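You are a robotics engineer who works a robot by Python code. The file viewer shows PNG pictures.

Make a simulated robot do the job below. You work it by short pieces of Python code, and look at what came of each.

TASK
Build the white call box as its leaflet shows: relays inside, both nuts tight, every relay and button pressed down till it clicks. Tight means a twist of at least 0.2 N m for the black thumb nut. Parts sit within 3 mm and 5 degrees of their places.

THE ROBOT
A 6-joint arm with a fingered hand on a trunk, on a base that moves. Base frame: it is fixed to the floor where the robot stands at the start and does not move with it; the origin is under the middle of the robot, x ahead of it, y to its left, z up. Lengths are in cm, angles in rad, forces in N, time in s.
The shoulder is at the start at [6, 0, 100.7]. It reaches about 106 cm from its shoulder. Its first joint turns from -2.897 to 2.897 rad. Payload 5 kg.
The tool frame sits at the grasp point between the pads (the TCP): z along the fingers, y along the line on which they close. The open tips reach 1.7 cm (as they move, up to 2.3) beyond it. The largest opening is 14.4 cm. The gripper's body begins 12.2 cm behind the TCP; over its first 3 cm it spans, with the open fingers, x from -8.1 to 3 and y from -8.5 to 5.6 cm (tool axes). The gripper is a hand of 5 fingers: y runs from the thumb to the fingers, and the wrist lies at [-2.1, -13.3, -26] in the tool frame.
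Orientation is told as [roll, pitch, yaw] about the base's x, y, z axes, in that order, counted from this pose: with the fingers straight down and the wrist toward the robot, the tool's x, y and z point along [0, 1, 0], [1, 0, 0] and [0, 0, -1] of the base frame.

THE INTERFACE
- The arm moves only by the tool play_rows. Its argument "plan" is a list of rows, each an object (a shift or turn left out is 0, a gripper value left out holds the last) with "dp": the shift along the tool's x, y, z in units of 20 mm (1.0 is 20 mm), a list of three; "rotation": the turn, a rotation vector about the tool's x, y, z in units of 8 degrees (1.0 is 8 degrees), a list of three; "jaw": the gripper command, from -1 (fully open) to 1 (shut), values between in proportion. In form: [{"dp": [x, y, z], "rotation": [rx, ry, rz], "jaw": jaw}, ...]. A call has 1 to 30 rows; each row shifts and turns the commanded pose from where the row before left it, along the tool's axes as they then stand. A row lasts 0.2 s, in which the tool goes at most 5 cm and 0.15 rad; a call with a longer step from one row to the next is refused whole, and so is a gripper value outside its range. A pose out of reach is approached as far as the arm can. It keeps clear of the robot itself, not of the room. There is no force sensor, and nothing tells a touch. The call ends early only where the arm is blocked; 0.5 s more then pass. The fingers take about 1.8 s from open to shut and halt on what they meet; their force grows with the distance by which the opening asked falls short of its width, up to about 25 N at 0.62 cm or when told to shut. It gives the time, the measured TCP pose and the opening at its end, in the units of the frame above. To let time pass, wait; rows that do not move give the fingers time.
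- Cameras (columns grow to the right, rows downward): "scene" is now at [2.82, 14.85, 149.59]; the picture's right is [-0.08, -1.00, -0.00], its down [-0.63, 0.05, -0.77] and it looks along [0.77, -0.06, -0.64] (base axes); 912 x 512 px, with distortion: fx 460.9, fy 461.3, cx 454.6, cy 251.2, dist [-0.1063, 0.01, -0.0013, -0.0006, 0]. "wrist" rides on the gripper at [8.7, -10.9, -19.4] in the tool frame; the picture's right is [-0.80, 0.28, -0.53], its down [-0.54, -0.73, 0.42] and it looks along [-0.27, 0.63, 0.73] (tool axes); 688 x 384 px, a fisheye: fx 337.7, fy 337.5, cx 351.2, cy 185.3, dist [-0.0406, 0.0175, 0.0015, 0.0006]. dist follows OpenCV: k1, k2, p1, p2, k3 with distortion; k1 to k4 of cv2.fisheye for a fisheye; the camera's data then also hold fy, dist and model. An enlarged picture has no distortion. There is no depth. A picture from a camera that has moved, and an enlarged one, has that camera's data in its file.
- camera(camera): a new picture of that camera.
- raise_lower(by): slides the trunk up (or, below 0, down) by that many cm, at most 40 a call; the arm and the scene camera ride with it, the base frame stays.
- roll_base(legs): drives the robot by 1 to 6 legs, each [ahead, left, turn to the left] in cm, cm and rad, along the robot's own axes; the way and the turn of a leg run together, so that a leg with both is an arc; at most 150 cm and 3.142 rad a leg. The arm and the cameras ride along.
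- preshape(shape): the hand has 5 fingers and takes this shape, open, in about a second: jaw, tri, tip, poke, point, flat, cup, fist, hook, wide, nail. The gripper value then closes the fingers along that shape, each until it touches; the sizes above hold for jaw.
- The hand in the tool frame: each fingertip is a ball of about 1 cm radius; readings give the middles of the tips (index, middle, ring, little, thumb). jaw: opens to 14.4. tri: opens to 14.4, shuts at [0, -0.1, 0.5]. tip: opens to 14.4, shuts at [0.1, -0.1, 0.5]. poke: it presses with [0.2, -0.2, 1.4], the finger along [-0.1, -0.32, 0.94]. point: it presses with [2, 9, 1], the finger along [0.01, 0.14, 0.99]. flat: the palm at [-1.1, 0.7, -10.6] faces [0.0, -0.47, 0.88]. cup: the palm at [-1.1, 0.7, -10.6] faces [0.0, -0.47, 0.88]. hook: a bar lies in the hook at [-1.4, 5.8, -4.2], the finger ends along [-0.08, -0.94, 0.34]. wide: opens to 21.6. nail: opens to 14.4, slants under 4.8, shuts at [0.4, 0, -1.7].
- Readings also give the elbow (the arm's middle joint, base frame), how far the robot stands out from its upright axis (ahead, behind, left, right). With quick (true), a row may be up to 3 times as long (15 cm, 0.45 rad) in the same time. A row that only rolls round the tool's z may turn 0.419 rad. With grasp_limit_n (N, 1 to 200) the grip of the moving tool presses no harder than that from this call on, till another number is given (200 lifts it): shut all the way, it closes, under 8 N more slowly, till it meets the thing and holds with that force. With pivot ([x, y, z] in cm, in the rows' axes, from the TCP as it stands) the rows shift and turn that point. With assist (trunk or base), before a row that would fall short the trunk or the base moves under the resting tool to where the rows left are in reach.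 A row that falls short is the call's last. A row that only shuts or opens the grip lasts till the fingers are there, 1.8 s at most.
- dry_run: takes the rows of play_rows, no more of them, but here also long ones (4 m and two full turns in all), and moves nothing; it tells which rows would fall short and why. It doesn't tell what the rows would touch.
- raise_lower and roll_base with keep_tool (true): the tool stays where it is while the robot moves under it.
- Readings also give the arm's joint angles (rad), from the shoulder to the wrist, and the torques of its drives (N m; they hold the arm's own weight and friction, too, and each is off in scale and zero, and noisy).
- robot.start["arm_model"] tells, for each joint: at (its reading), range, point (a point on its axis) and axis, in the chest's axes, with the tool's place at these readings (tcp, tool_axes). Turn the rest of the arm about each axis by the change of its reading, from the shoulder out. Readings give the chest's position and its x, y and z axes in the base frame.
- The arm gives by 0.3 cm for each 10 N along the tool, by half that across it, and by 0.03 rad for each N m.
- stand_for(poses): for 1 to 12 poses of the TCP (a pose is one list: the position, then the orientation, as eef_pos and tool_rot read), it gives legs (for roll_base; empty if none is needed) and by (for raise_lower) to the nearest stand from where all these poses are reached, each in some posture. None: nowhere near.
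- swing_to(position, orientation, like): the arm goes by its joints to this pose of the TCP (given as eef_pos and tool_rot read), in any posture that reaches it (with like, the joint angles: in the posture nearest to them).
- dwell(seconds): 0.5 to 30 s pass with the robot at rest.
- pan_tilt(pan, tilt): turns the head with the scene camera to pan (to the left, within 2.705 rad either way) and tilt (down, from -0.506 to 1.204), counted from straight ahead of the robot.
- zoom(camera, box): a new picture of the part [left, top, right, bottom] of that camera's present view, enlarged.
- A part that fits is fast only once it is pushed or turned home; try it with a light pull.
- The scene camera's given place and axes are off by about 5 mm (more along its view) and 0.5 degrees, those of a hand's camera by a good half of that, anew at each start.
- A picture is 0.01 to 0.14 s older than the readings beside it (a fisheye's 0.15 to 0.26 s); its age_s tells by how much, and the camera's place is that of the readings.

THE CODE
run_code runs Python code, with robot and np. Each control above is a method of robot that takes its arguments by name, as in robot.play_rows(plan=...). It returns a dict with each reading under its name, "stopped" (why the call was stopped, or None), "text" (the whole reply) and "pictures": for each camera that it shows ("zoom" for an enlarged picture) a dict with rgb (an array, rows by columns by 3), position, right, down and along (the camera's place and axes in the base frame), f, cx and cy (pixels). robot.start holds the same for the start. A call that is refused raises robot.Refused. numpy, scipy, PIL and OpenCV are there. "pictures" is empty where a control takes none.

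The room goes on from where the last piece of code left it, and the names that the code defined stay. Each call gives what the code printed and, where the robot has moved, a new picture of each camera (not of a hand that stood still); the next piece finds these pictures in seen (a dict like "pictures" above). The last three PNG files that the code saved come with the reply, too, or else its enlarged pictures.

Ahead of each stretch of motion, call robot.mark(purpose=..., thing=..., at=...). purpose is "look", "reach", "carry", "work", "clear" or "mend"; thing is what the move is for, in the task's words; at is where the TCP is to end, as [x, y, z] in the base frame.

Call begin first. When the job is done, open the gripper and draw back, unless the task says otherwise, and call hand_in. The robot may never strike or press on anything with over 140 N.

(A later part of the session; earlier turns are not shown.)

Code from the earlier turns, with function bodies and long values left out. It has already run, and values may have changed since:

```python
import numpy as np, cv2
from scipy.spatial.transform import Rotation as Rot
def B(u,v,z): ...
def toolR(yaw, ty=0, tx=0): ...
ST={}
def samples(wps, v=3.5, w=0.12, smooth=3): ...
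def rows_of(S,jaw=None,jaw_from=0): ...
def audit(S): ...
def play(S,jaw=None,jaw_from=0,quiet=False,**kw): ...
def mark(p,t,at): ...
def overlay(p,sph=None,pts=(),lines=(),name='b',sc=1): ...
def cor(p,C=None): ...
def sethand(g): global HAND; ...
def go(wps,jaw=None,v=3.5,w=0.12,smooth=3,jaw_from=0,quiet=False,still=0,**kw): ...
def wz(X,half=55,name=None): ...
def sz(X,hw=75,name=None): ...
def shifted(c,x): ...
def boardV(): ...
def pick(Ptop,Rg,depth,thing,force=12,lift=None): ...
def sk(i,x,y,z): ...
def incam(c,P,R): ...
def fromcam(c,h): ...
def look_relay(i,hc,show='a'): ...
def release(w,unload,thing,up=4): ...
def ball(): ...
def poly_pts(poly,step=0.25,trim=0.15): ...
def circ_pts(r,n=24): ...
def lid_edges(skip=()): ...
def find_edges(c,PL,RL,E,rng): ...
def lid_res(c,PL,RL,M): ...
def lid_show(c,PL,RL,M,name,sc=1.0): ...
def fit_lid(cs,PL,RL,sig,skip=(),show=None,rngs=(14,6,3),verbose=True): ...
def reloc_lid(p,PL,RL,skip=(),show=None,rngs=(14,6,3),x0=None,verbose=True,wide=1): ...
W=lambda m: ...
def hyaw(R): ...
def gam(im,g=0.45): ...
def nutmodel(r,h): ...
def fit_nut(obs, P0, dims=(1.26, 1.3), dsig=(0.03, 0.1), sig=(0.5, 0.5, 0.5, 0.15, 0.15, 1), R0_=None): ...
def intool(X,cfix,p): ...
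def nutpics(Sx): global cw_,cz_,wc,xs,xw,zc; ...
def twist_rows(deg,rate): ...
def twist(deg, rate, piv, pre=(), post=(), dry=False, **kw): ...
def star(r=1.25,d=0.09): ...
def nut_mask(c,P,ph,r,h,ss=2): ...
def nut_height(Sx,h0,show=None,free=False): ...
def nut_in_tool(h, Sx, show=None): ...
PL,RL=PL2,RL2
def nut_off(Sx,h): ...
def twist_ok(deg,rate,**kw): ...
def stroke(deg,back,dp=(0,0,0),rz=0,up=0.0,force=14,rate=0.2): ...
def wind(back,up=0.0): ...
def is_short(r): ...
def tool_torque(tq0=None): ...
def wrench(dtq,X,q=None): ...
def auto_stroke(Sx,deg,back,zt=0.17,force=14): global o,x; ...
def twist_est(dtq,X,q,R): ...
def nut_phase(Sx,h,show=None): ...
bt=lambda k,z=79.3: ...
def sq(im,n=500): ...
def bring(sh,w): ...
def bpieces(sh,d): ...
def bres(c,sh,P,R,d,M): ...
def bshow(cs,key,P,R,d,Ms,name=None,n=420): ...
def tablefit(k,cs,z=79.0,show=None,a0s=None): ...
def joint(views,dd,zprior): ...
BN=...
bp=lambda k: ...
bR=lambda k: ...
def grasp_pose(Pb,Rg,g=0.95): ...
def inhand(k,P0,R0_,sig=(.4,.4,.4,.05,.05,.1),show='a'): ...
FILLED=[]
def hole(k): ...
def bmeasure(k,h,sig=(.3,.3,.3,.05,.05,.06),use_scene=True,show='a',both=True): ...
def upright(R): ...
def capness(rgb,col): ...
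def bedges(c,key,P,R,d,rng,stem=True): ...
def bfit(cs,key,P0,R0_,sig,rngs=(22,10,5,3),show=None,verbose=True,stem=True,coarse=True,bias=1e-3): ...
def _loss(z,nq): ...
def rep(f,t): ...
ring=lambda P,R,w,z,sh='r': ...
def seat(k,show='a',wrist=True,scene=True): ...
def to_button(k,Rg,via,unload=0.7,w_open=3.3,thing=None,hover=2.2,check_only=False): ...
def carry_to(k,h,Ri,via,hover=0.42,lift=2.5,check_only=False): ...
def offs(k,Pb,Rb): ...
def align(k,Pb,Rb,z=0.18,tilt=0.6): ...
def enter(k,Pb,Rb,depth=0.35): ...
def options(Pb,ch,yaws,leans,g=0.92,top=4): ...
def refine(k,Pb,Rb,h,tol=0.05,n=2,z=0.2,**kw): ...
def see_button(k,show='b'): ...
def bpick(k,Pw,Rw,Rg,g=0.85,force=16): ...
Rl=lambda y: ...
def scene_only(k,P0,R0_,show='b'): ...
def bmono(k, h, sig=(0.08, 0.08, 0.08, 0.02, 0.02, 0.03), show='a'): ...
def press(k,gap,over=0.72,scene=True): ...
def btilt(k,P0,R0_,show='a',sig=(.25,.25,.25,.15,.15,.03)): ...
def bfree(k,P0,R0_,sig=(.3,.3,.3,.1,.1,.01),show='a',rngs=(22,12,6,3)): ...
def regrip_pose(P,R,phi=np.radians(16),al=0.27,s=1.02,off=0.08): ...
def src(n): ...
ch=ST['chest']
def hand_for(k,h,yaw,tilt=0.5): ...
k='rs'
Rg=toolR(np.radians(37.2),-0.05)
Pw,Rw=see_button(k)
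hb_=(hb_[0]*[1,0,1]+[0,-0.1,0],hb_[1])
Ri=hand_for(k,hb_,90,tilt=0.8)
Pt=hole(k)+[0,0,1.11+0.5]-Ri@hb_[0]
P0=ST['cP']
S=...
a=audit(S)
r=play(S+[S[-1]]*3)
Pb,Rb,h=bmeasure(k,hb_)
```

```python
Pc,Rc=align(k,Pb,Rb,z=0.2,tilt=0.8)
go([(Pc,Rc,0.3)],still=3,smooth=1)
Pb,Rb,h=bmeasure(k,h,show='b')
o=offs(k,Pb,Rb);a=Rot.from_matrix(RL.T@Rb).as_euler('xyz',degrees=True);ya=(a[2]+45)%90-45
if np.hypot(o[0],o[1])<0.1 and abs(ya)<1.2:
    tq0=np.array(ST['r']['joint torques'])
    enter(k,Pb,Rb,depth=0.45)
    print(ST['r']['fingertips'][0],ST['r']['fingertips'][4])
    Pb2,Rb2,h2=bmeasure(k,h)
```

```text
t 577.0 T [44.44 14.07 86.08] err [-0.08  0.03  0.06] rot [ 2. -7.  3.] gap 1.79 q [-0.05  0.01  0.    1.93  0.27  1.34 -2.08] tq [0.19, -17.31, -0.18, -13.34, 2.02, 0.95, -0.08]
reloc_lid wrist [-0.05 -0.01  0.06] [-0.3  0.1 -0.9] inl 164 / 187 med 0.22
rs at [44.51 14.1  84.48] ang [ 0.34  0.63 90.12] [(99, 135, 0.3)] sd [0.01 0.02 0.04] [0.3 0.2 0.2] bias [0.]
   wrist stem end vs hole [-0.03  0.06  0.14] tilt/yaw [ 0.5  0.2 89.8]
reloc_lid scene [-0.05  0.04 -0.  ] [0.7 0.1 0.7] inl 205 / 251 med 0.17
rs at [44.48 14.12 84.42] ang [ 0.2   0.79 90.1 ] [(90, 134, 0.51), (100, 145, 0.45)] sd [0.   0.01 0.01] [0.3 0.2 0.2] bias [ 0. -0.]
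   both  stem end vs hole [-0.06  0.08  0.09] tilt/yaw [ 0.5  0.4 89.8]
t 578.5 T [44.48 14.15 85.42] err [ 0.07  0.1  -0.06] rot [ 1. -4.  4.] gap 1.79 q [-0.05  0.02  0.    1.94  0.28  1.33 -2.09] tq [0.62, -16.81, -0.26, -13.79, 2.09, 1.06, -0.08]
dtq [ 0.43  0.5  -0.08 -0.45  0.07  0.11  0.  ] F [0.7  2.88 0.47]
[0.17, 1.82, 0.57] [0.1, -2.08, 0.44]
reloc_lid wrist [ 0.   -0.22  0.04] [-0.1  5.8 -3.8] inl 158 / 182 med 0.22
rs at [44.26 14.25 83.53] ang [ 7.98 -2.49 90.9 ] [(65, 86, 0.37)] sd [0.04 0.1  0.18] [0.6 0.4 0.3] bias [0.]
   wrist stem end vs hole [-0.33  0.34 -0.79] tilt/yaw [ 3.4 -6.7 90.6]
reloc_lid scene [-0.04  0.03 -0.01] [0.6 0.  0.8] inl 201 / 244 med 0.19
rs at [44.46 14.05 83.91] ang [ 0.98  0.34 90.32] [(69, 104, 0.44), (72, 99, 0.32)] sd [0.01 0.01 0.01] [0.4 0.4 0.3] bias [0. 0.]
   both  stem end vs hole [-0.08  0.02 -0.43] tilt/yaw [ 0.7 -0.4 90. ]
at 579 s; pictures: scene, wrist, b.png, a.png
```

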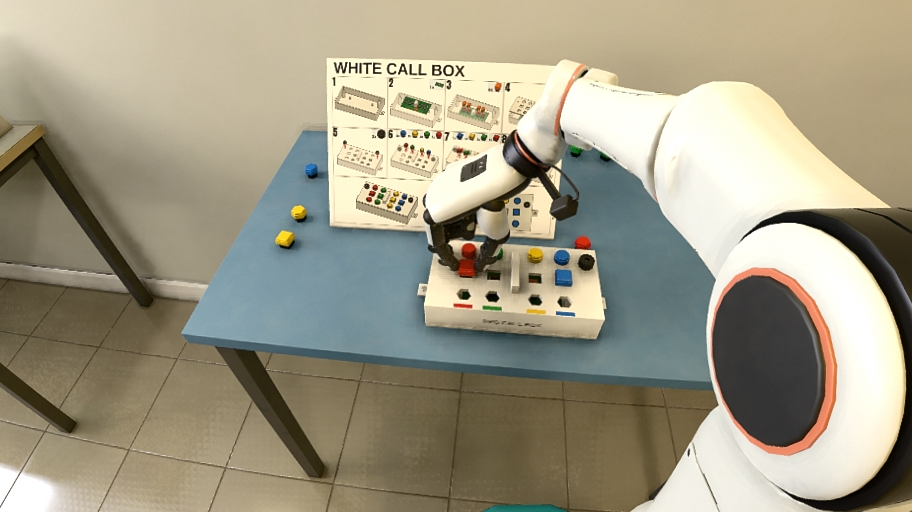

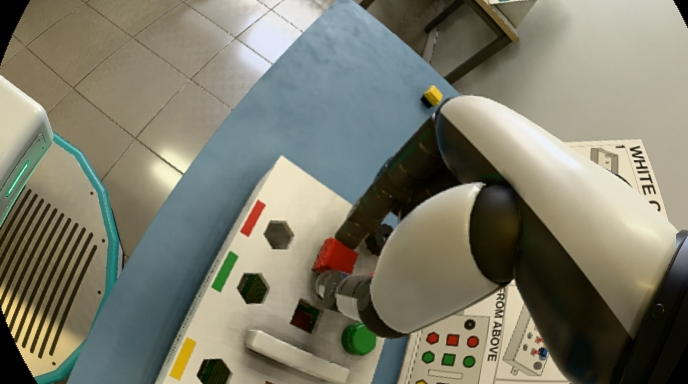

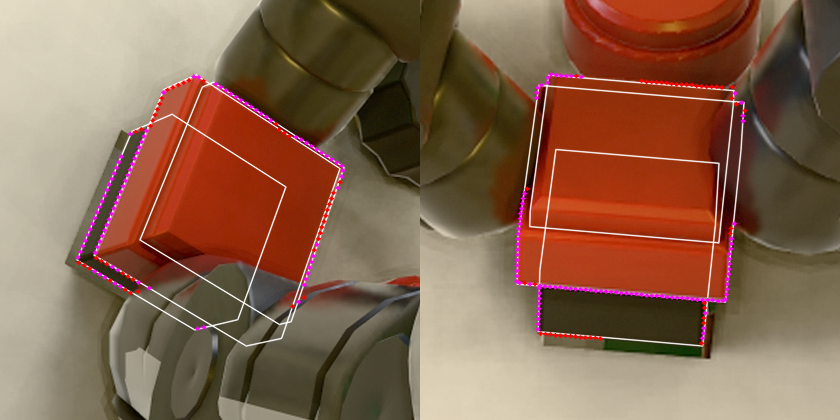

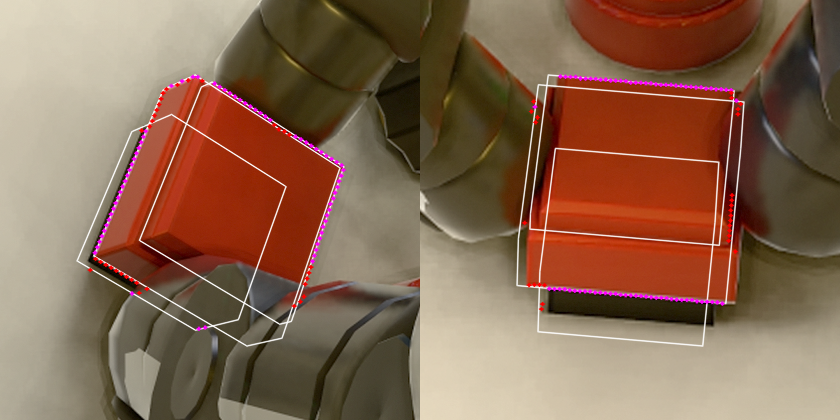

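```python
press(k,0.68,over=0.7)
print(ST['gap'],[RL.T@(ST['P']+ST['R']@np.array(t)-hole(k)) for t in (ST['r']['fingertips'][0],ST['r']['fingertips'][4])])
```

```text
t 580.3 T [44.37 14.29 85.17] err [0.16 0.26 1.07] rot [ 11. -13.  -1.] gap 1.83 q [-0.05  0.02  0.    1.95  0.3   1.31 -2.09] tq [-0.34, -8.82, -0.32, -4.64, -0.33, 1.12, -0.01]
F [  0.76  -2.71 -16.91] [0.14, 1.44, 0.51] [-0.03, -1.83, 0.2]
rs wrist gap under cap 0.02 79
rs scene gap under cap -0.00 105
1.83 [array([-1.58,  0.16,  1.36]), array([1.68, 0.28, 1.83])]
at 581 s; pictures: scene, wrist, a.png
```

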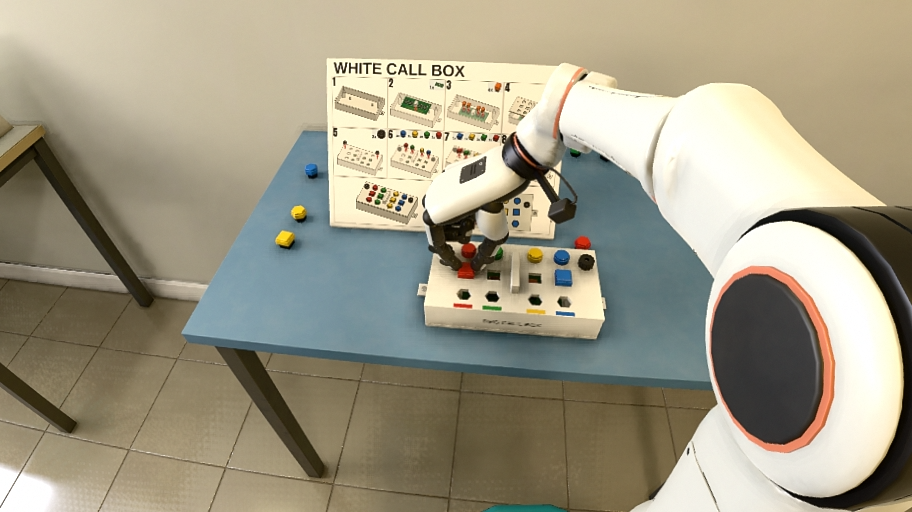

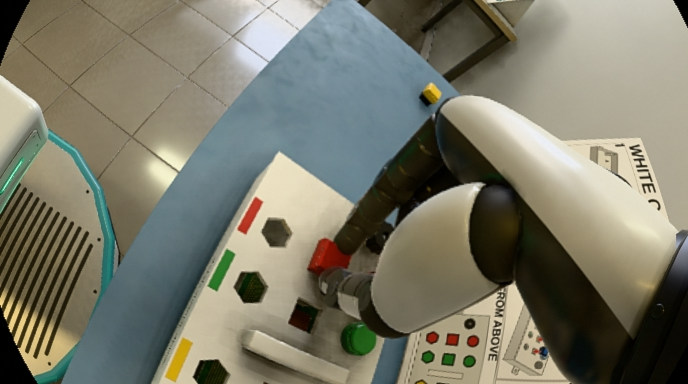

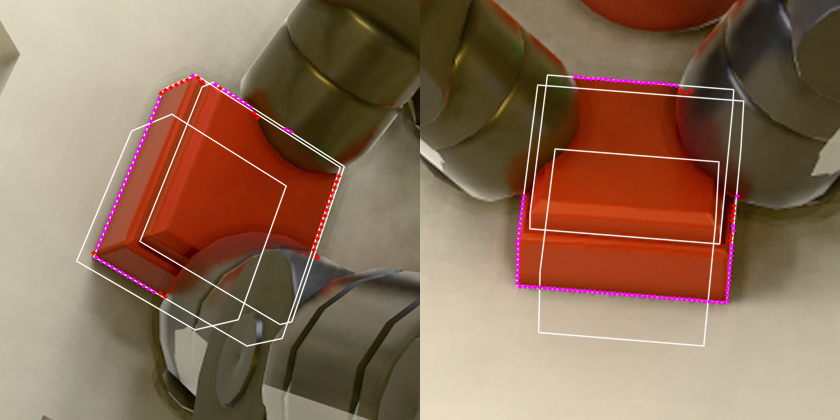

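```python
FILLED.append(('s',0))
def dry(poses):
    r=robot.dry_run(plan=rows_of(poses));print(r['text'][:700])
R_0=toolR(0,0)
dry([(ST['cP']+[0,0,5],ST['cR']),(B(30,15,89),toolR(np.radians(40),0)),(bp('ys')+[0,0,6],toolR(np.radians(-9.8),0)),(bp('ys')+[0,0,1.5],toolR(np.radians(-9.8),0)),(B(30,15,89),R_0),(hole('ys')+[0,0,5.5],R_0),(hole('ys')+[0,0,0.7],R_0)])
```

```text
every row is in reach
fingertips at the last pose, as now bent (base frame): [[70.7, -43.7, 83.5], [69.3, -45.5, 91.3], [69.9, -48.0, 92.4], [70.4, -49.5, 93.3], [67.7, -45.0, 83.7]]
at 581 s; pictures: scene, wrist
```

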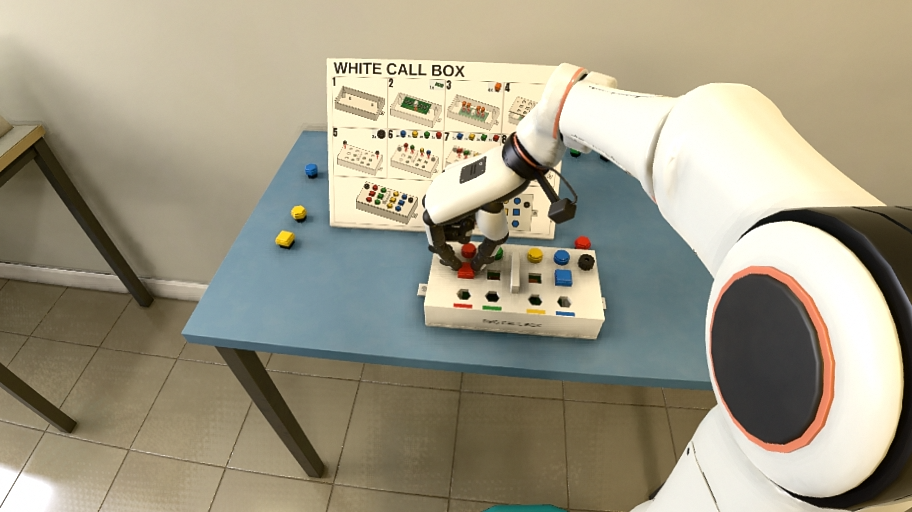

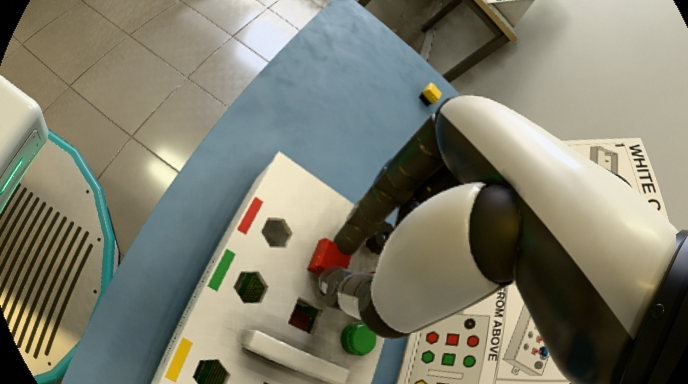

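```python
k='ys';Rg=toolR(np.radians(-9.8),0)
to_button(k,Rg,[(B(39,14.5,89.4),toolR(np.radians(72),0),3.0),(B(14,20,87.0),toolR(np.radians(0),0),3.8)],unload=1.1,w_open=3.0,thing=BN['rs'])
Pw,Rw=see_button(k)
```

```text
{'e': np.float64(0.0), 'm': np.float64(0.62), 'q5': np.float64(0.68), 'leaf': (np.float64(6.3), 'hand13'), 'wall': (np.float64(34.5), 'hand15'), 'n': 20}
t 587.3 T [10.79 21.9  82.91] err [0.   0.08 0.03] rot [-4. -1.  6.] gap 3.99 q [-0.86  0.61  0.    1.23 -1.02  1.29  1.01] tq [0.36, -30.56, -0.25, -14.33, -2.1, -1.09, -0.06]
[]
ys at [11.13 21.76 79.15] ang [ 0.   -0.   -9.95] [(103, 105, 0.1)] sd [0.02 0.01 0.03] [0.  0.  0.2] bias [0.]
   yaw -9.949408135859573 vs -9.8
at 587 s; pictures: scene, wrist, b.png
```

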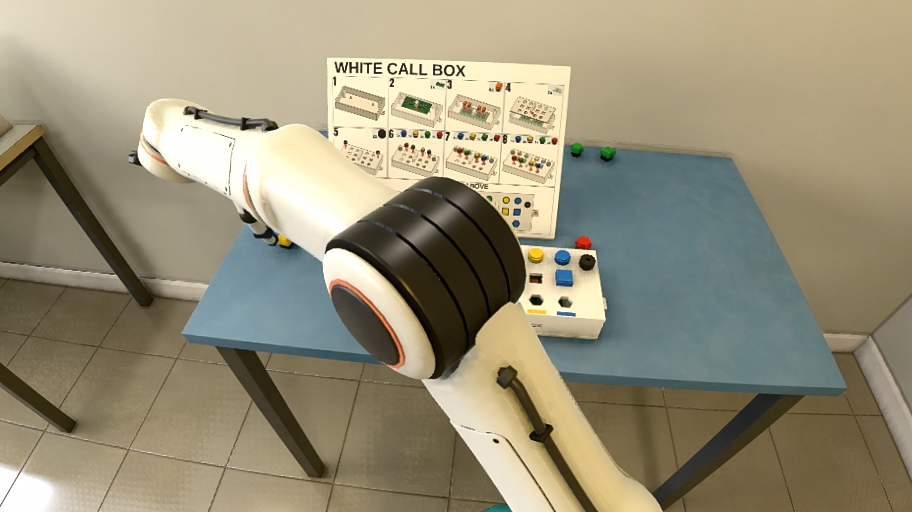

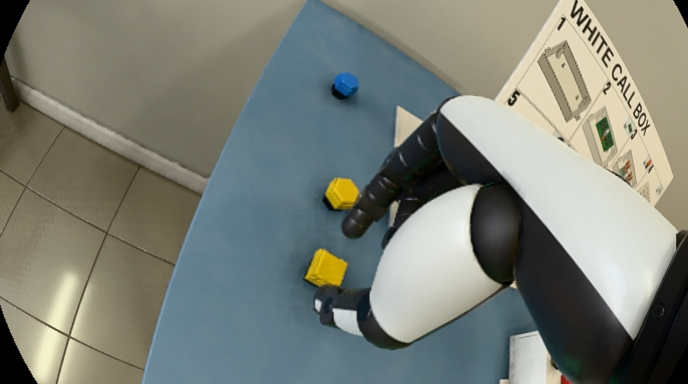

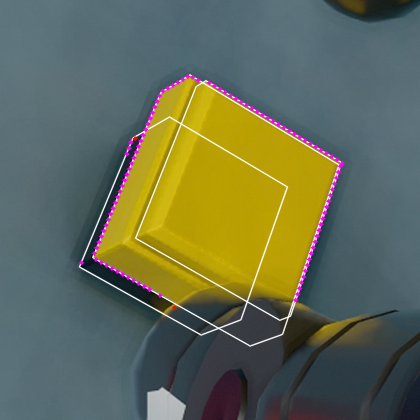

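```python
for kk in ('yh','bh'):
    c=cor(wz(bp(kk)+[0,0,.4],30));f=bfit([c],kk,bp(kk),bR(kk),[.5,.5,.02,1e-4,1e-4,.1],show=None)
bpick(k,Pw,Rw,Rg,g=0.9,force=16)
hb_=inhand(k,Pw,Rw)
print(ST['r']['fingertips'][0],ST['r']['fingertips'][4])
```

```text
yh at [11.21 29.   79.09] ang [ 0.   -0.   21.32] [(122, 137, 0.27)] sd [0.02 0.   0.03] [0.  0.  0.3] bias [0.]
bh at [ 9.13 42.82 79.08] ang [  0.     0.   -10.98] [(154, 177, 0.42)] sd [0.03 0.01 0.03] [0.  0.  0.5] bias [0.]
before closing, off by [ 0.13 -0.04 -0.06] z 0.06
grip gap 2.19 tips [0.16, 2.03, 0.52] [0.04, -2.0, 0.37] None
t 590.4 T [11.32 21.67 80.76] err [ 0.03 -0.19  0.02] rot [-2. -0. -4.] gap 2.19 q [-0.86  0.61  0.    1.27 -1.02  1.25  1.06] tq [0.19, -30.15, -0.28, -14.33, -2.11, -0.98, -0.06]
ys at [11.12 21.76 79.32] ang [ 0.27 -0.3  -8.74] [(105, 115, 0.11)] sd [0.02 0.01 0.03] [0.4 0.8 0.3] bias [0.]
in tool [0.22 0.06 1.44]
[0.16, 2.03, 0.52] [0.04, -2.0, 0.37]
at 590 s; pictures: scene, wrist, a.png
```

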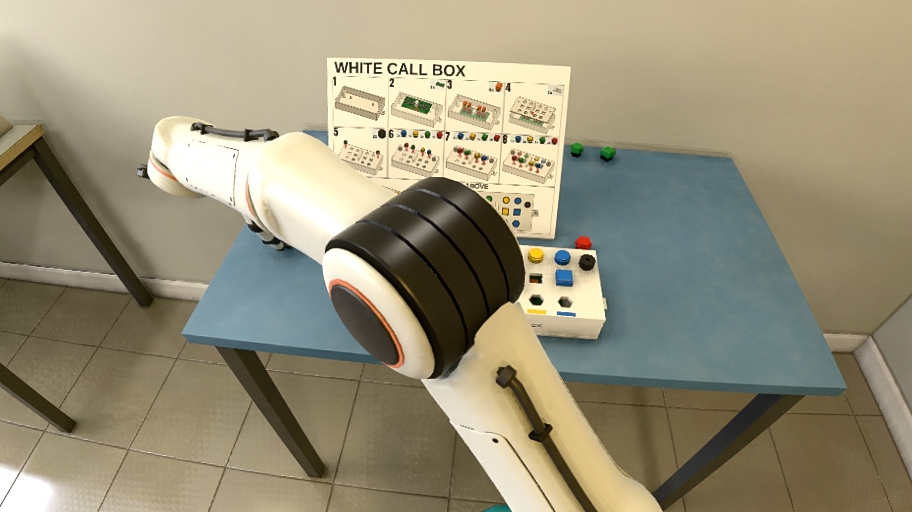

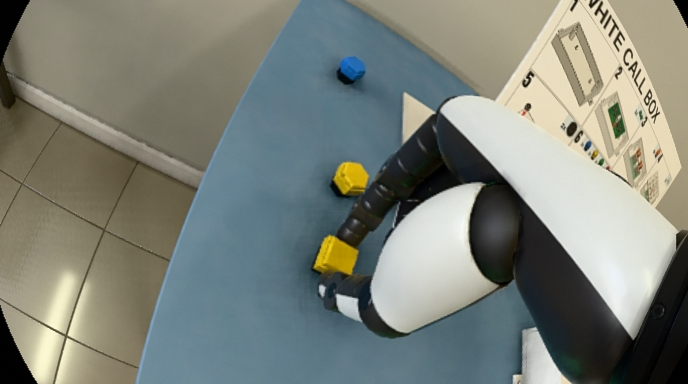

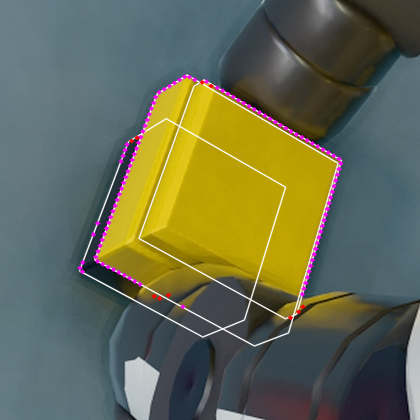

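```python
def carry2(k,h,Ri,via,hover=0.5,lift=2.6,show='a',**kw):
    Pt=hole(k)+[0,0,1.11+hover]-Ri@h[0];P0=ST['cP'];sethand(2.4)
    S=samples([(P0+[0,0,lift],None,1.3)]+list(via)+[(Pt+[0,0,1.7],Ri,2.5),(Pt,Ri,0.8)]);a=audit(S);print({x:a[x] for x in('e','m','q5','leaf','wall','n')})
    assert a['e']<.01 and a['leaf'][0]>1 and a['wall'][0]>0.5
    mark('carry',BN[k],Pt-[0,0,1.11+hover]);r=play(S+[S[-1]]*3);print(is_short(r))
    Pb,Rb,h2=bmeasure(k,h,show=show,**kw)
    print(h2[0],h[0],ST['gap'],ST['r']['fingertips'][0],ST['r']['fingertips'][4]);return Pb,Rb,h2
hb_=(np.array([0.17,0.05,1.58]),hb_[1])
Ri=hand_for(k,hb_,0,tilt=0.8)
Pb,Rb,h=carry2(k,hb_,Ri,[(B(21,18,87.0),toolR(np.radians(-6),0),3.0),(B(39,14.5,89.0),Ri,3.8),(B(52,14.0,89.0),Ri,3.5)])
```

```text
hand yaw -1.0 corr -1.0
{'e': np.float64(0.0), 'm': np.float64(0.24), 'q5': np.float64(0.69), 'leaf': (np.float64(5.6), 'hand17'), 'wall': (np.float64(34.9), 'hand15'), 'n': 20}
t 595.8 T [55.42 13.8  86.35] err [-0.22 -0.11 -0.05] rot [-1. -7. -6.] gap 2.19 q [-0.1  -0.4   0.    2.33 -0.42  0.69  0.2 ] tq [-0.2, -9.12, -0.27, -15.28, -0.56, -2.04, -0.01]
[]
reloc_lid wrist [-0.01  0.02 -0.07] [ 2.5 -1.   1.9] inl 168 / 212 med 0.26
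ys at [55.12 13.89 84.88] ang [ 1.31  0.18 -0.82] [(92, 107, 0.18)] sd [0.02 0.01 0.03] [0.5 0.4 0.2] bias [0.]
   wrist stem end vs hole [-0.11 -0.18  0.56] tilt/yaw [ 1.3  0.1 -1.1]
reloc_lid scene [-0.04  0.02  0.01] [ 0.6 -0.   1.2] inl 182 / 217 med 0.2
ys at [55.05 13.77 85.03] ang [-1.39  0.22 -1.11] [(60, 103, 1.03), (45, 76, 0.66)] sd [0.01 0.   0.02] [0.4 0.7 0.2] bias [-0.  0.]
   both  stem end vs hole [-0.18 -0.34  0.71] tilt/yaw [-1.4  0.1 -1.4]
[ 0.3  -0.02  1.36] [0.17 0.05 1.58] 2.19 [0.21, 1.97, 0.5] [0.07, -1.99, 0.33]
at 596 s; pictures: scene, wrist, a.png
```

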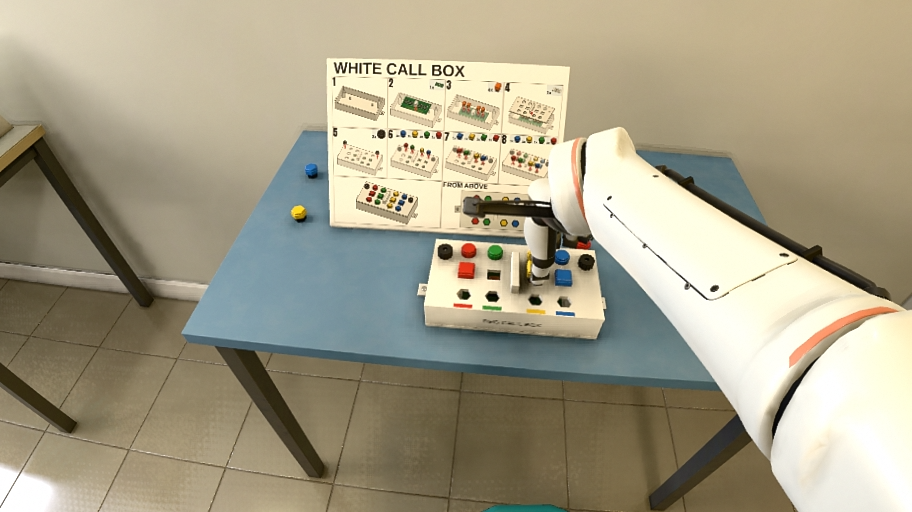

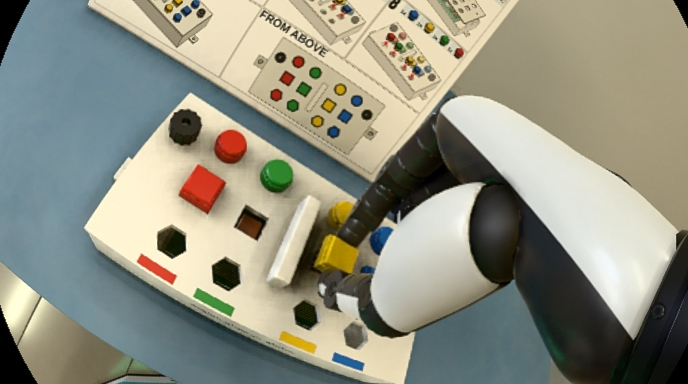

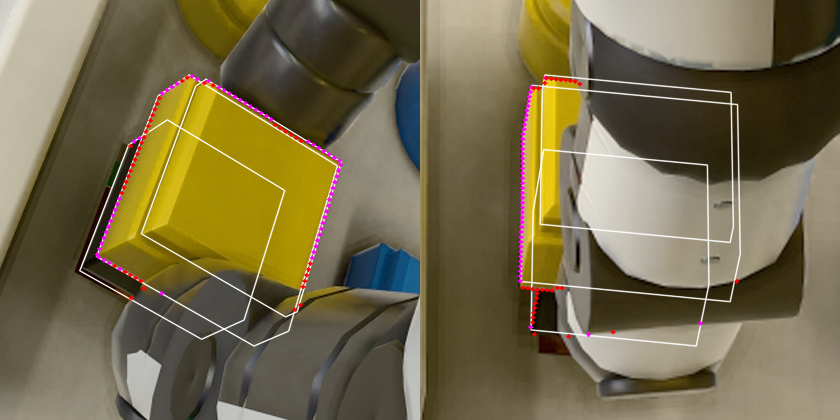

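```python
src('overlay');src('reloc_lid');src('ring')
P1,R1=bmono(k,(np.array([0.19,0.08,1.56]),hb_[1]),sig=(.15,.15,.15,.02,.02,.03),show='a')
zl=sz(PL,100);xs=reloc_lid(zl,PL,RL,skip=FILLED);cz=shifted(cor(sz(hole(k)+[0,0,1.0],20)),xs)
c2=dict(cz);c2['rgb']=gam(cz['rgb'],.6)
overlay(c2,lines=[ring(hole(k),RL,2.08,0,'s'),ring(P1,R1,2.0,-1.11,'s'),ring(P1,R1,2.5,0,'s'),ring(P1,R1,2.5,0.9,'s')],name='b',sc=1.4)
```

```text
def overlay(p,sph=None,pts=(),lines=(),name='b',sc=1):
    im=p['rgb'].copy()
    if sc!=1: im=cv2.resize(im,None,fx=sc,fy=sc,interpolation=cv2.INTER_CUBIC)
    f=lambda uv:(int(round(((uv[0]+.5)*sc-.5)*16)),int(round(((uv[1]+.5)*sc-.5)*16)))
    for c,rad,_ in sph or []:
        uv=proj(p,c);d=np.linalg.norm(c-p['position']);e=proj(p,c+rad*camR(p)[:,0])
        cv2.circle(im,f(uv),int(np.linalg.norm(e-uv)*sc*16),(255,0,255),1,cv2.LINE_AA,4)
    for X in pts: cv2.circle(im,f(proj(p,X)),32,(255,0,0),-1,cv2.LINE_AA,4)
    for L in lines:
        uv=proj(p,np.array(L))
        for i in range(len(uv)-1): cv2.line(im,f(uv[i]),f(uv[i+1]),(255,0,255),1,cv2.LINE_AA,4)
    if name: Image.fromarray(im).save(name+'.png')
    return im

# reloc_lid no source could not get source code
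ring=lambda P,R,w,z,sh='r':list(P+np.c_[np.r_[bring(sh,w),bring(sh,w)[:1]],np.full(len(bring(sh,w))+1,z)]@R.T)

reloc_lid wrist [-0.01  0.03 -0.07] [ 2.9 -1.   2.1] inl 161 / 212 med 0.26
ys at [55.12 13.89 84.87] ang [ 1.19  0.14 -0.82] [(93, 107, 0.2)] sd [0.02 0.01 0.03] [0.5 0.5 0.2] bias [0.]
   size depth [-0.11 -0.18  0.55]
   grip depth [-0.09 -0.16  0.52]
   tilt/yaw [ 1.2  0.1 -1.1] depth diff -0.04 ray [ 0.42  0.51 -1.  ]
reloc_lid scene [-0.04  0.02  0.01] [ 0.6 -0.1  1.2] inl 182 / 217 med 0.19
at 596 s; pictures: c.png, a.png, b.png
```

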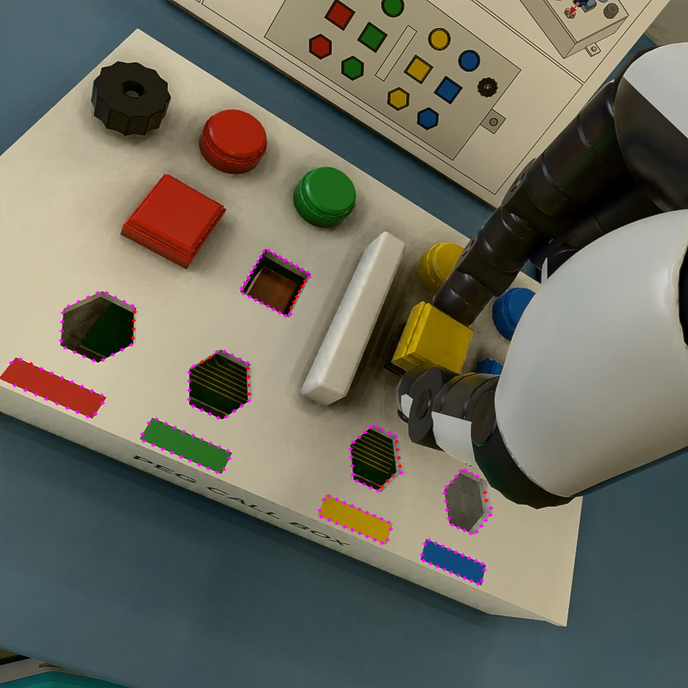

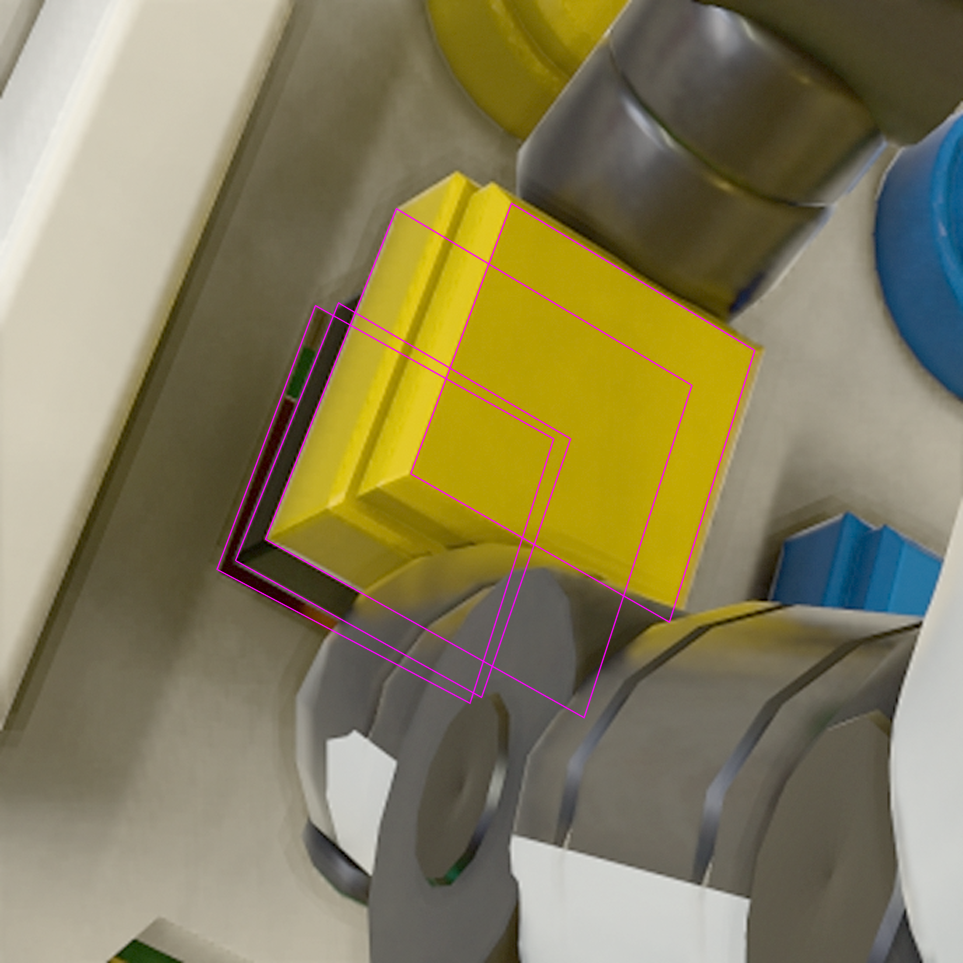

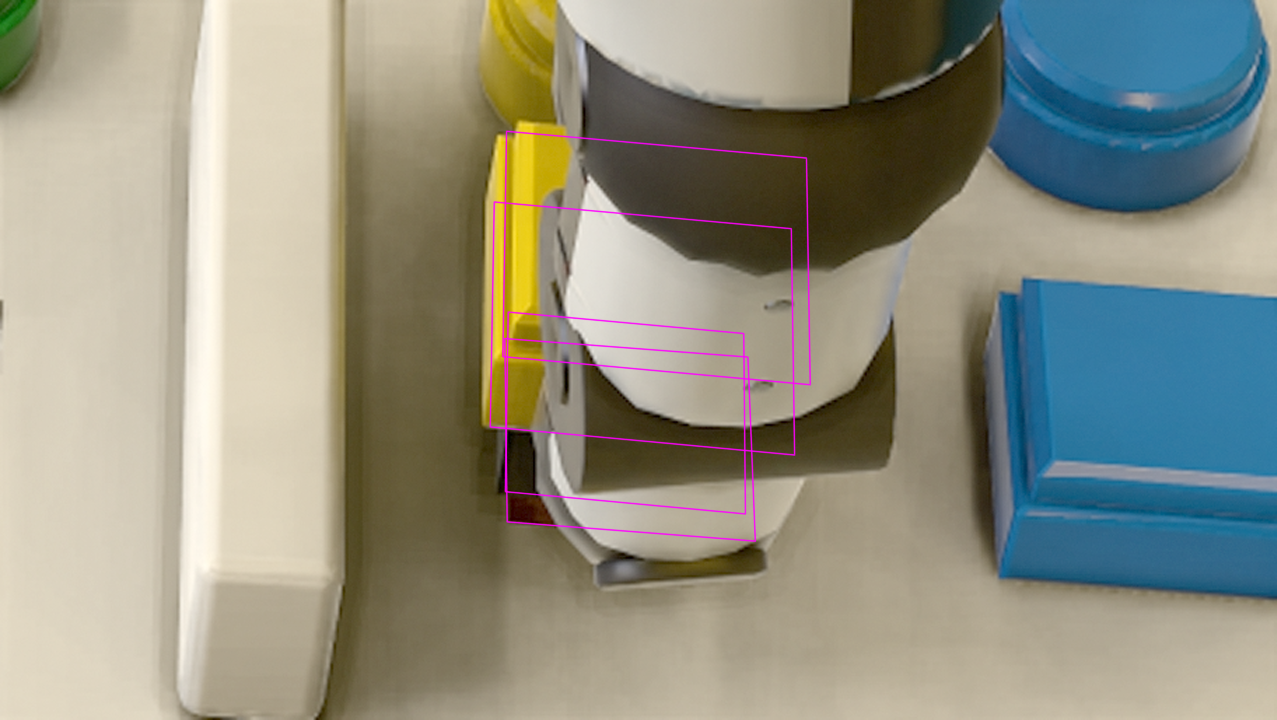

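```python
def look2(k,h,half=20,sig=(.15,.15,.15,.02,.02,.03)):
    P1,R1=bmono(k,h,sig=sig,show='a')
    zl=sz(PL,100);xs=reloc_lid(zl,PL,RL,skip=FILLED);cz=shifted(cor(sz(hole(k)+[0,0,1.0],half)),xs)
    c2=dict(cz);c2['rgb']=gam(cz['rgb'],.6)
    overlay(c2,lines=[ring(hole(k),RL,2.08,0,k[1]),ring(P1,R1,2.0,-1.11,k[1]),ring(P1,R1,2.5,0,k[1]),ring(P1,R1,2.5,0.9,k[1])],name='b',sc=1.4)
    import os;os.remove('c.png');return P1,R1
Pb=hole(k)+RL@np.array([-0.14,-0.19,0.56])+1.11*R1[:,2]
Pc,Rc=align(k,Pb,R1,z=0.18,tilt=0.5)
go([(Pc,Rc,0.3)],still=3,smooth=1)
h=(np.array([0.2,0.07,1.53]),hb_[1])
P1,R1=look2(k,h)
```

```text
t 596.9 T [55.61 13.98 85.87] err [-0.24 -0.18 -0.15] rot [ 4. -2. -6.] gap 2.19 q [-0.08 -0.38  0.    2.32 -0.36  0.68  0.14] tq [0.11, -10.12, -0.21, -15.11, -0.47, -2.11, -0.02]
reloc_lid wrist [-0.01  0.01 -0.03] [ 2.2 -1.3  1.2] inl 158 / 209 med 0.27
ys at [55.17 14.11 84.44] ang [-0.61  0.1  -0.18] [(92, 109, 0.2)] sd [0.02 0.01 0.03] [0.5 0.6 0.2] bias [0.]
   size depth [-0.06  0.01  0.12]
   grip depth [-0.03  0.05  0.03]
   tilt/yaw [-0.6  0.  -0.5] depth diff -0.10 ray [ 0.4  0.5 -1. ]
reloc_lid scene [-0.04  0.03 -0.  ] [0.7 0.1 1. ] inl 185 / 217 med 0.18
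at 597 s; pictures: scene, wrist, a.png, b.png
```

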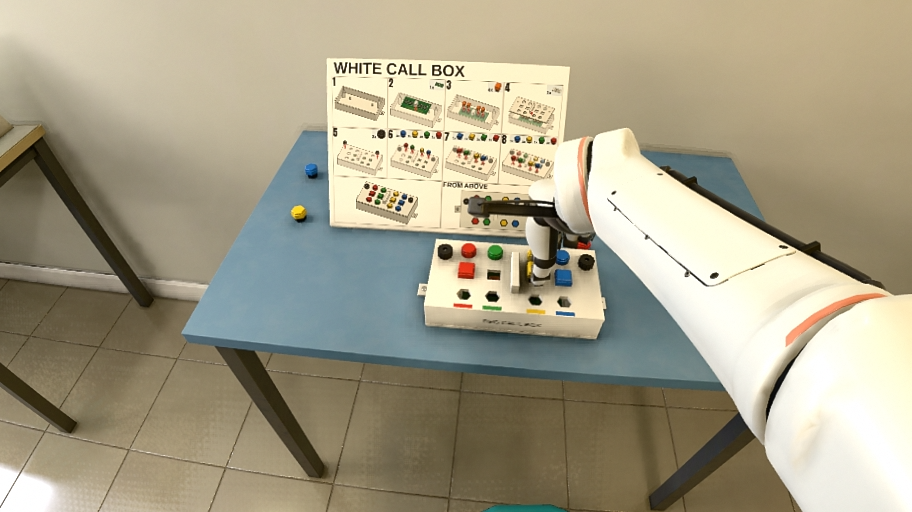

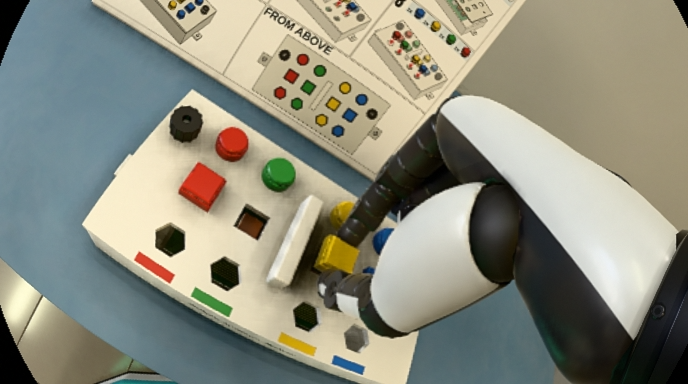

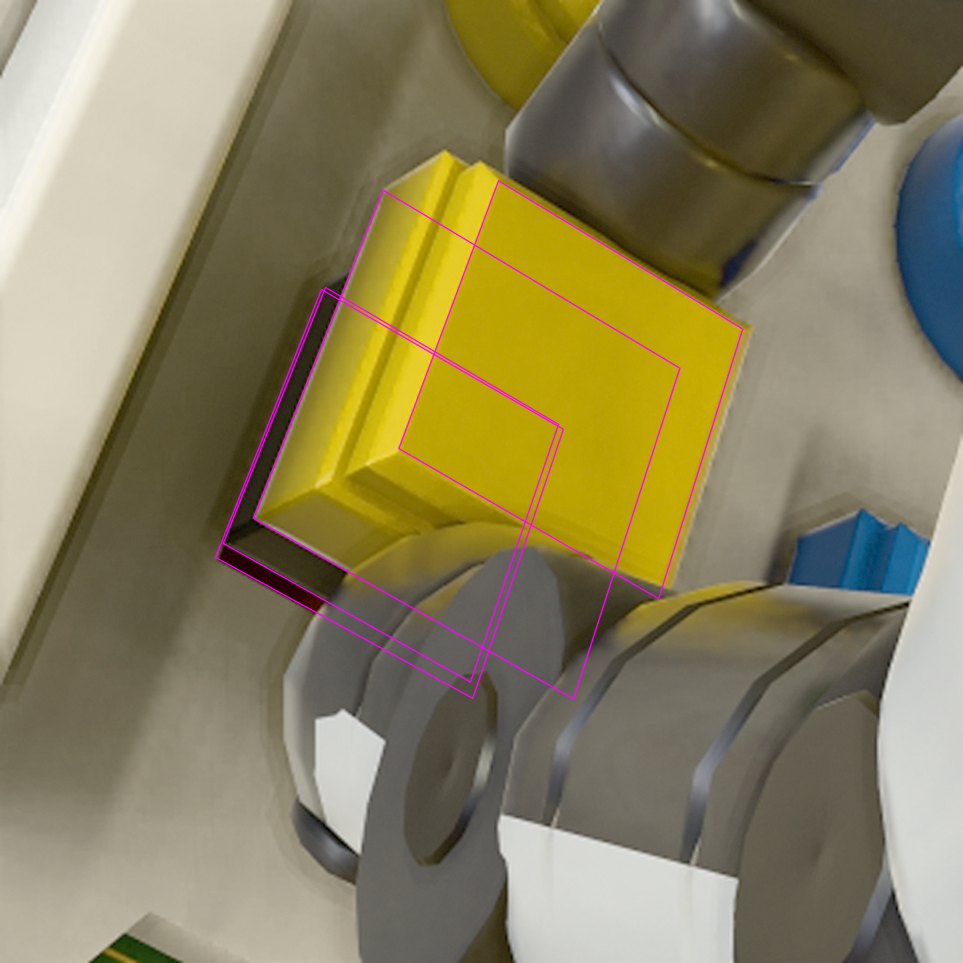

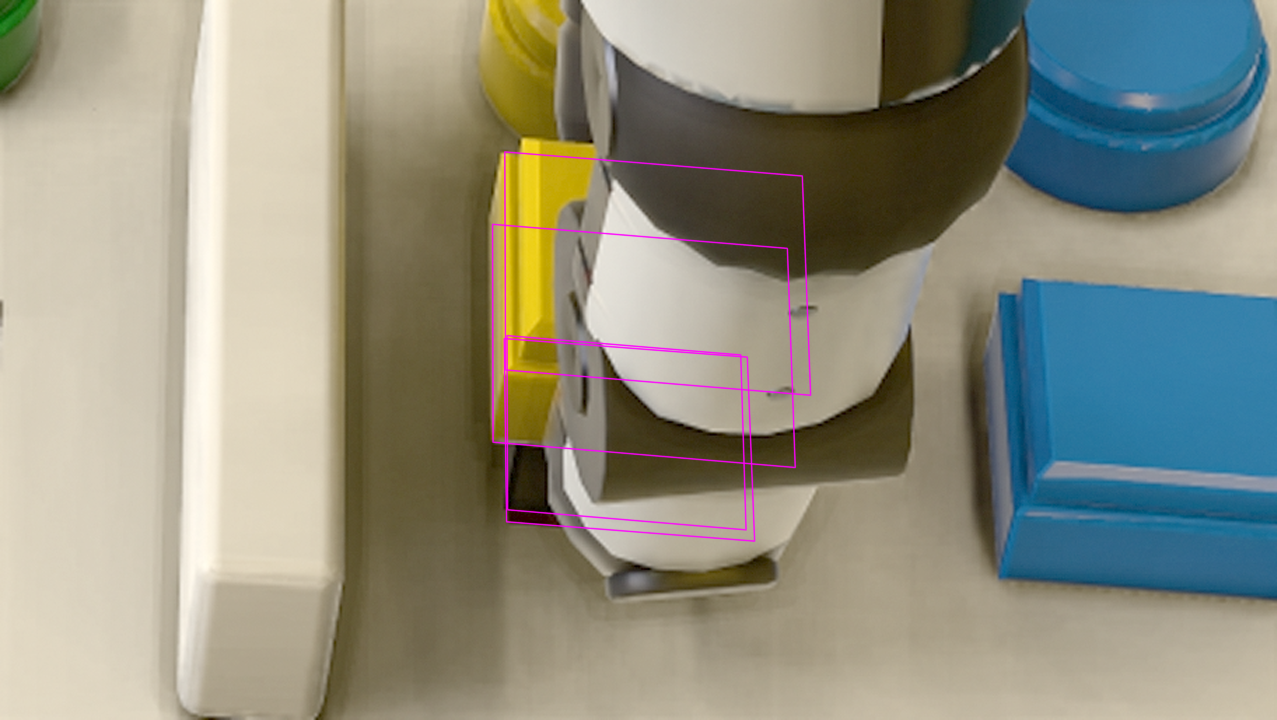

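```python
tq0=np.array(ST['r']['joint torques'])
Pb=hole(k)+RL@np.array([-0.06,0.02,0.1])+1.11*R1[:,2]
enter(k,Pb,R1,depth=0.45)
print(ST['r']['fingertips'][0],ST['r']['fingertips'][4])
P1,R1=look2(k,h)
```

```text
t 598.2 T [55.69 14.01 85.45] err [-0.18 -0.18 -0.02] rot [ 3. -4. -6.] gap 2.21 q [-0.08 -0.38  0.    2.33 -0.36  0.66  0.14] tq [0.11, -10.18, -0.24, -15.2, -0.39, -1.95, 0.0]
dtq [ 0.   -0.06 -0.03 -0.09  0.08  0.16  0.02] F [ 0.09 -0.09  0.69]
[0.21, 1.97, 0.5] [0.07, -1.99, 0.33]
reloc_lid wrist [-0.16  0.03 -0.14] [ 1.8 -1.5  0.7] inl 153 / 206 med 0.26
ys at [55.23 14.06 83.86] ang [ 0.4   0.4  -0.08] [(83, 100, 0.25)] sd [0.02 0.01 0.03] [0.9 0.8 0.4] bias [0.]
   size depth [-0.   -0.02 -0.46]
   grip depth [-0.03 -0.06 -0.39]
   tilt/yaw [ 0.4  0.3 -0.4] depth diff 0.08 ray [ 0.4  0.5 -1. ]
reloc_lid scene [-0.05  0.03 -0.  ] [0.7 0.1 0.8] inl 182 / 223 med 0.2
at 598 s; pictures: scene, wrist, a.png, b.png
```

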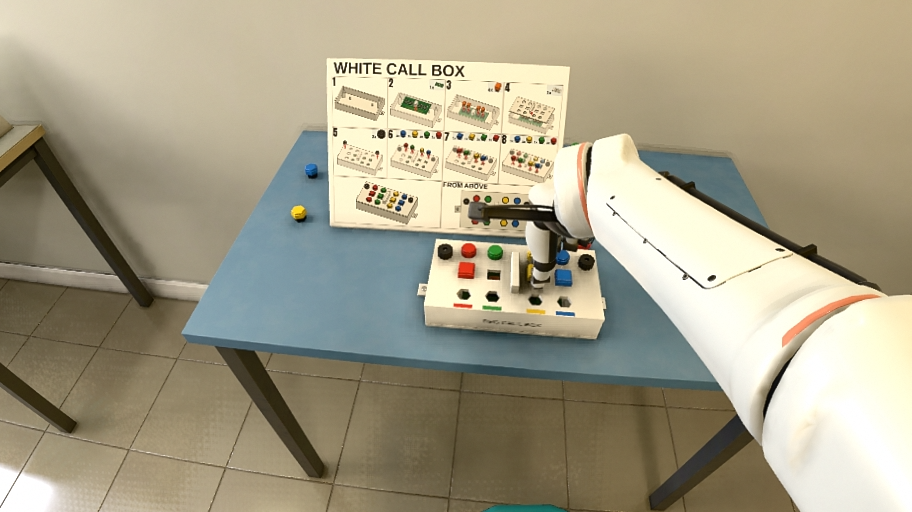

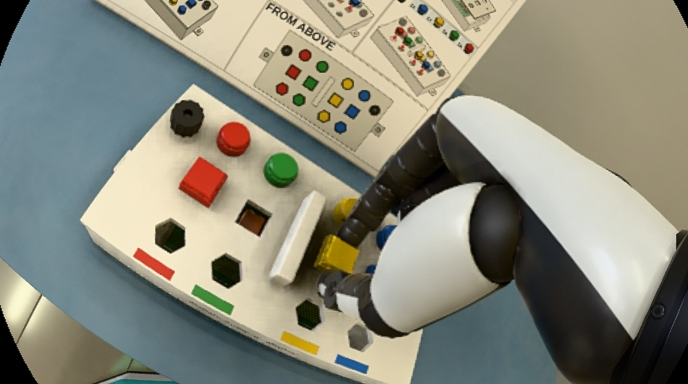

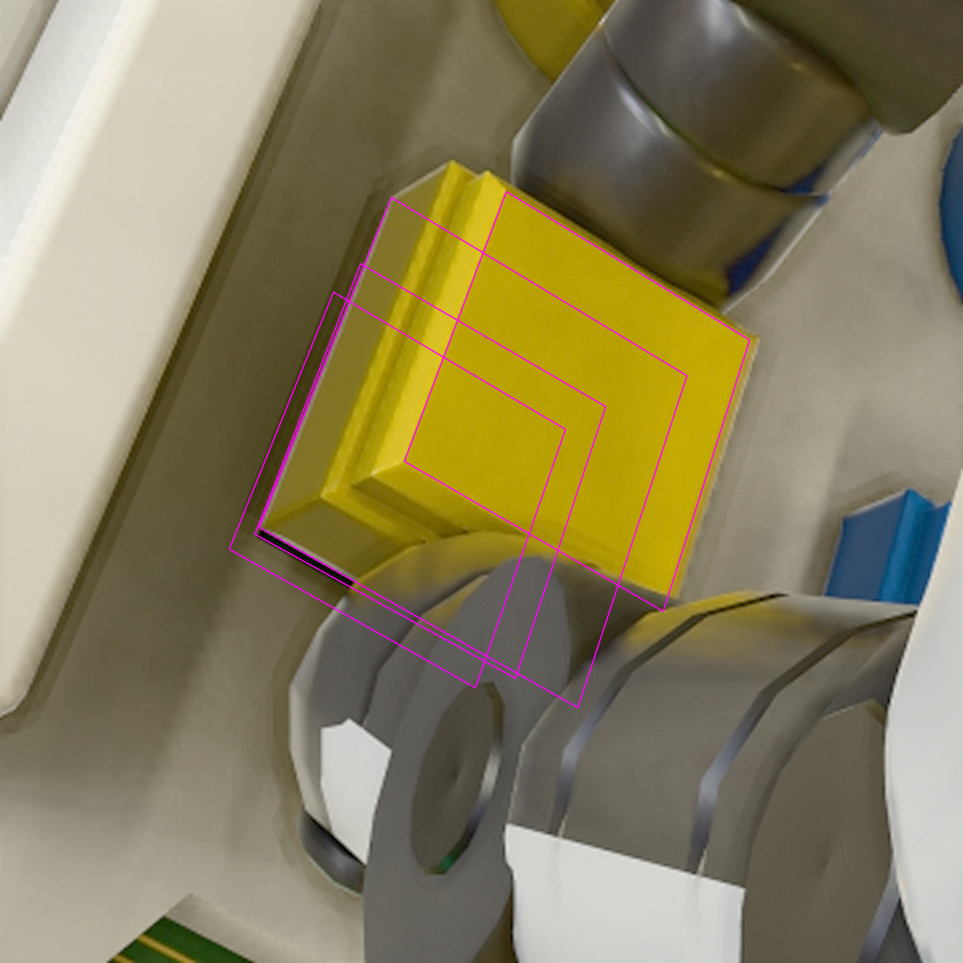

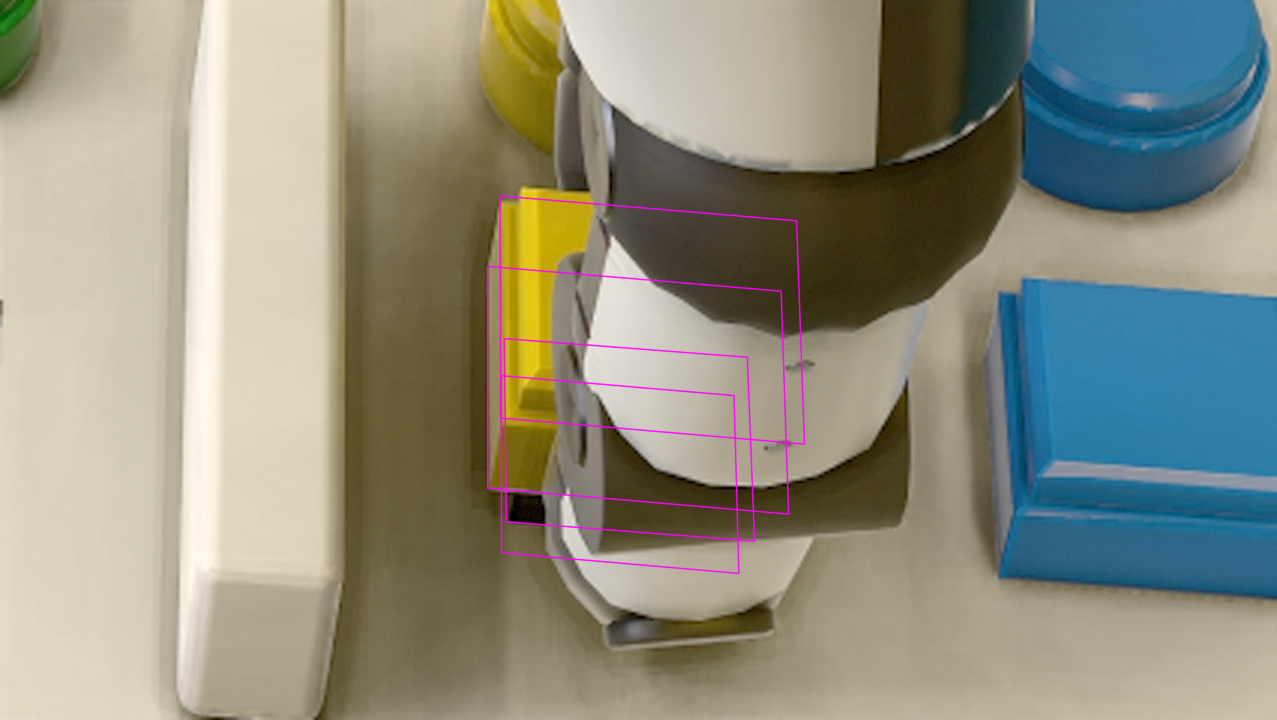

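```python
press(k,0.66,over=0.68)
print(ST['gap'],[RL.T@(ST['P']+ST['R']@np.array(t)-hole(k)) for t in (ST['r']['fingertips'][0],ST['r']['fingertips'][4])],is_short(ST['r']))
```

```text
t 600.1 T [55.77 14.14 85.02] err [-0.03 -0.2   0.89] rot [ 7. -9. -7.] gap 2.13 q [-0.08 -0.38  0.    2.34 -0.37  0.64  0.16] tq [-1.74, -2.89, -0.18, -7.27, 0.59, -0.36, -0.07]
F [ -3.47   1.88 -15.44] [0.18, 1.42, 0.24] [0.04, -1.7, 0.27]
ys wrist gap under cap 0.06 74
ys scene gap under cap 0.01 73
2.13 [array([0.37, 1.47, 1.57]), array([ 0.48, -1.65,  1.55])] []
at 600 s; pictures: scene, wrist, a.png
```

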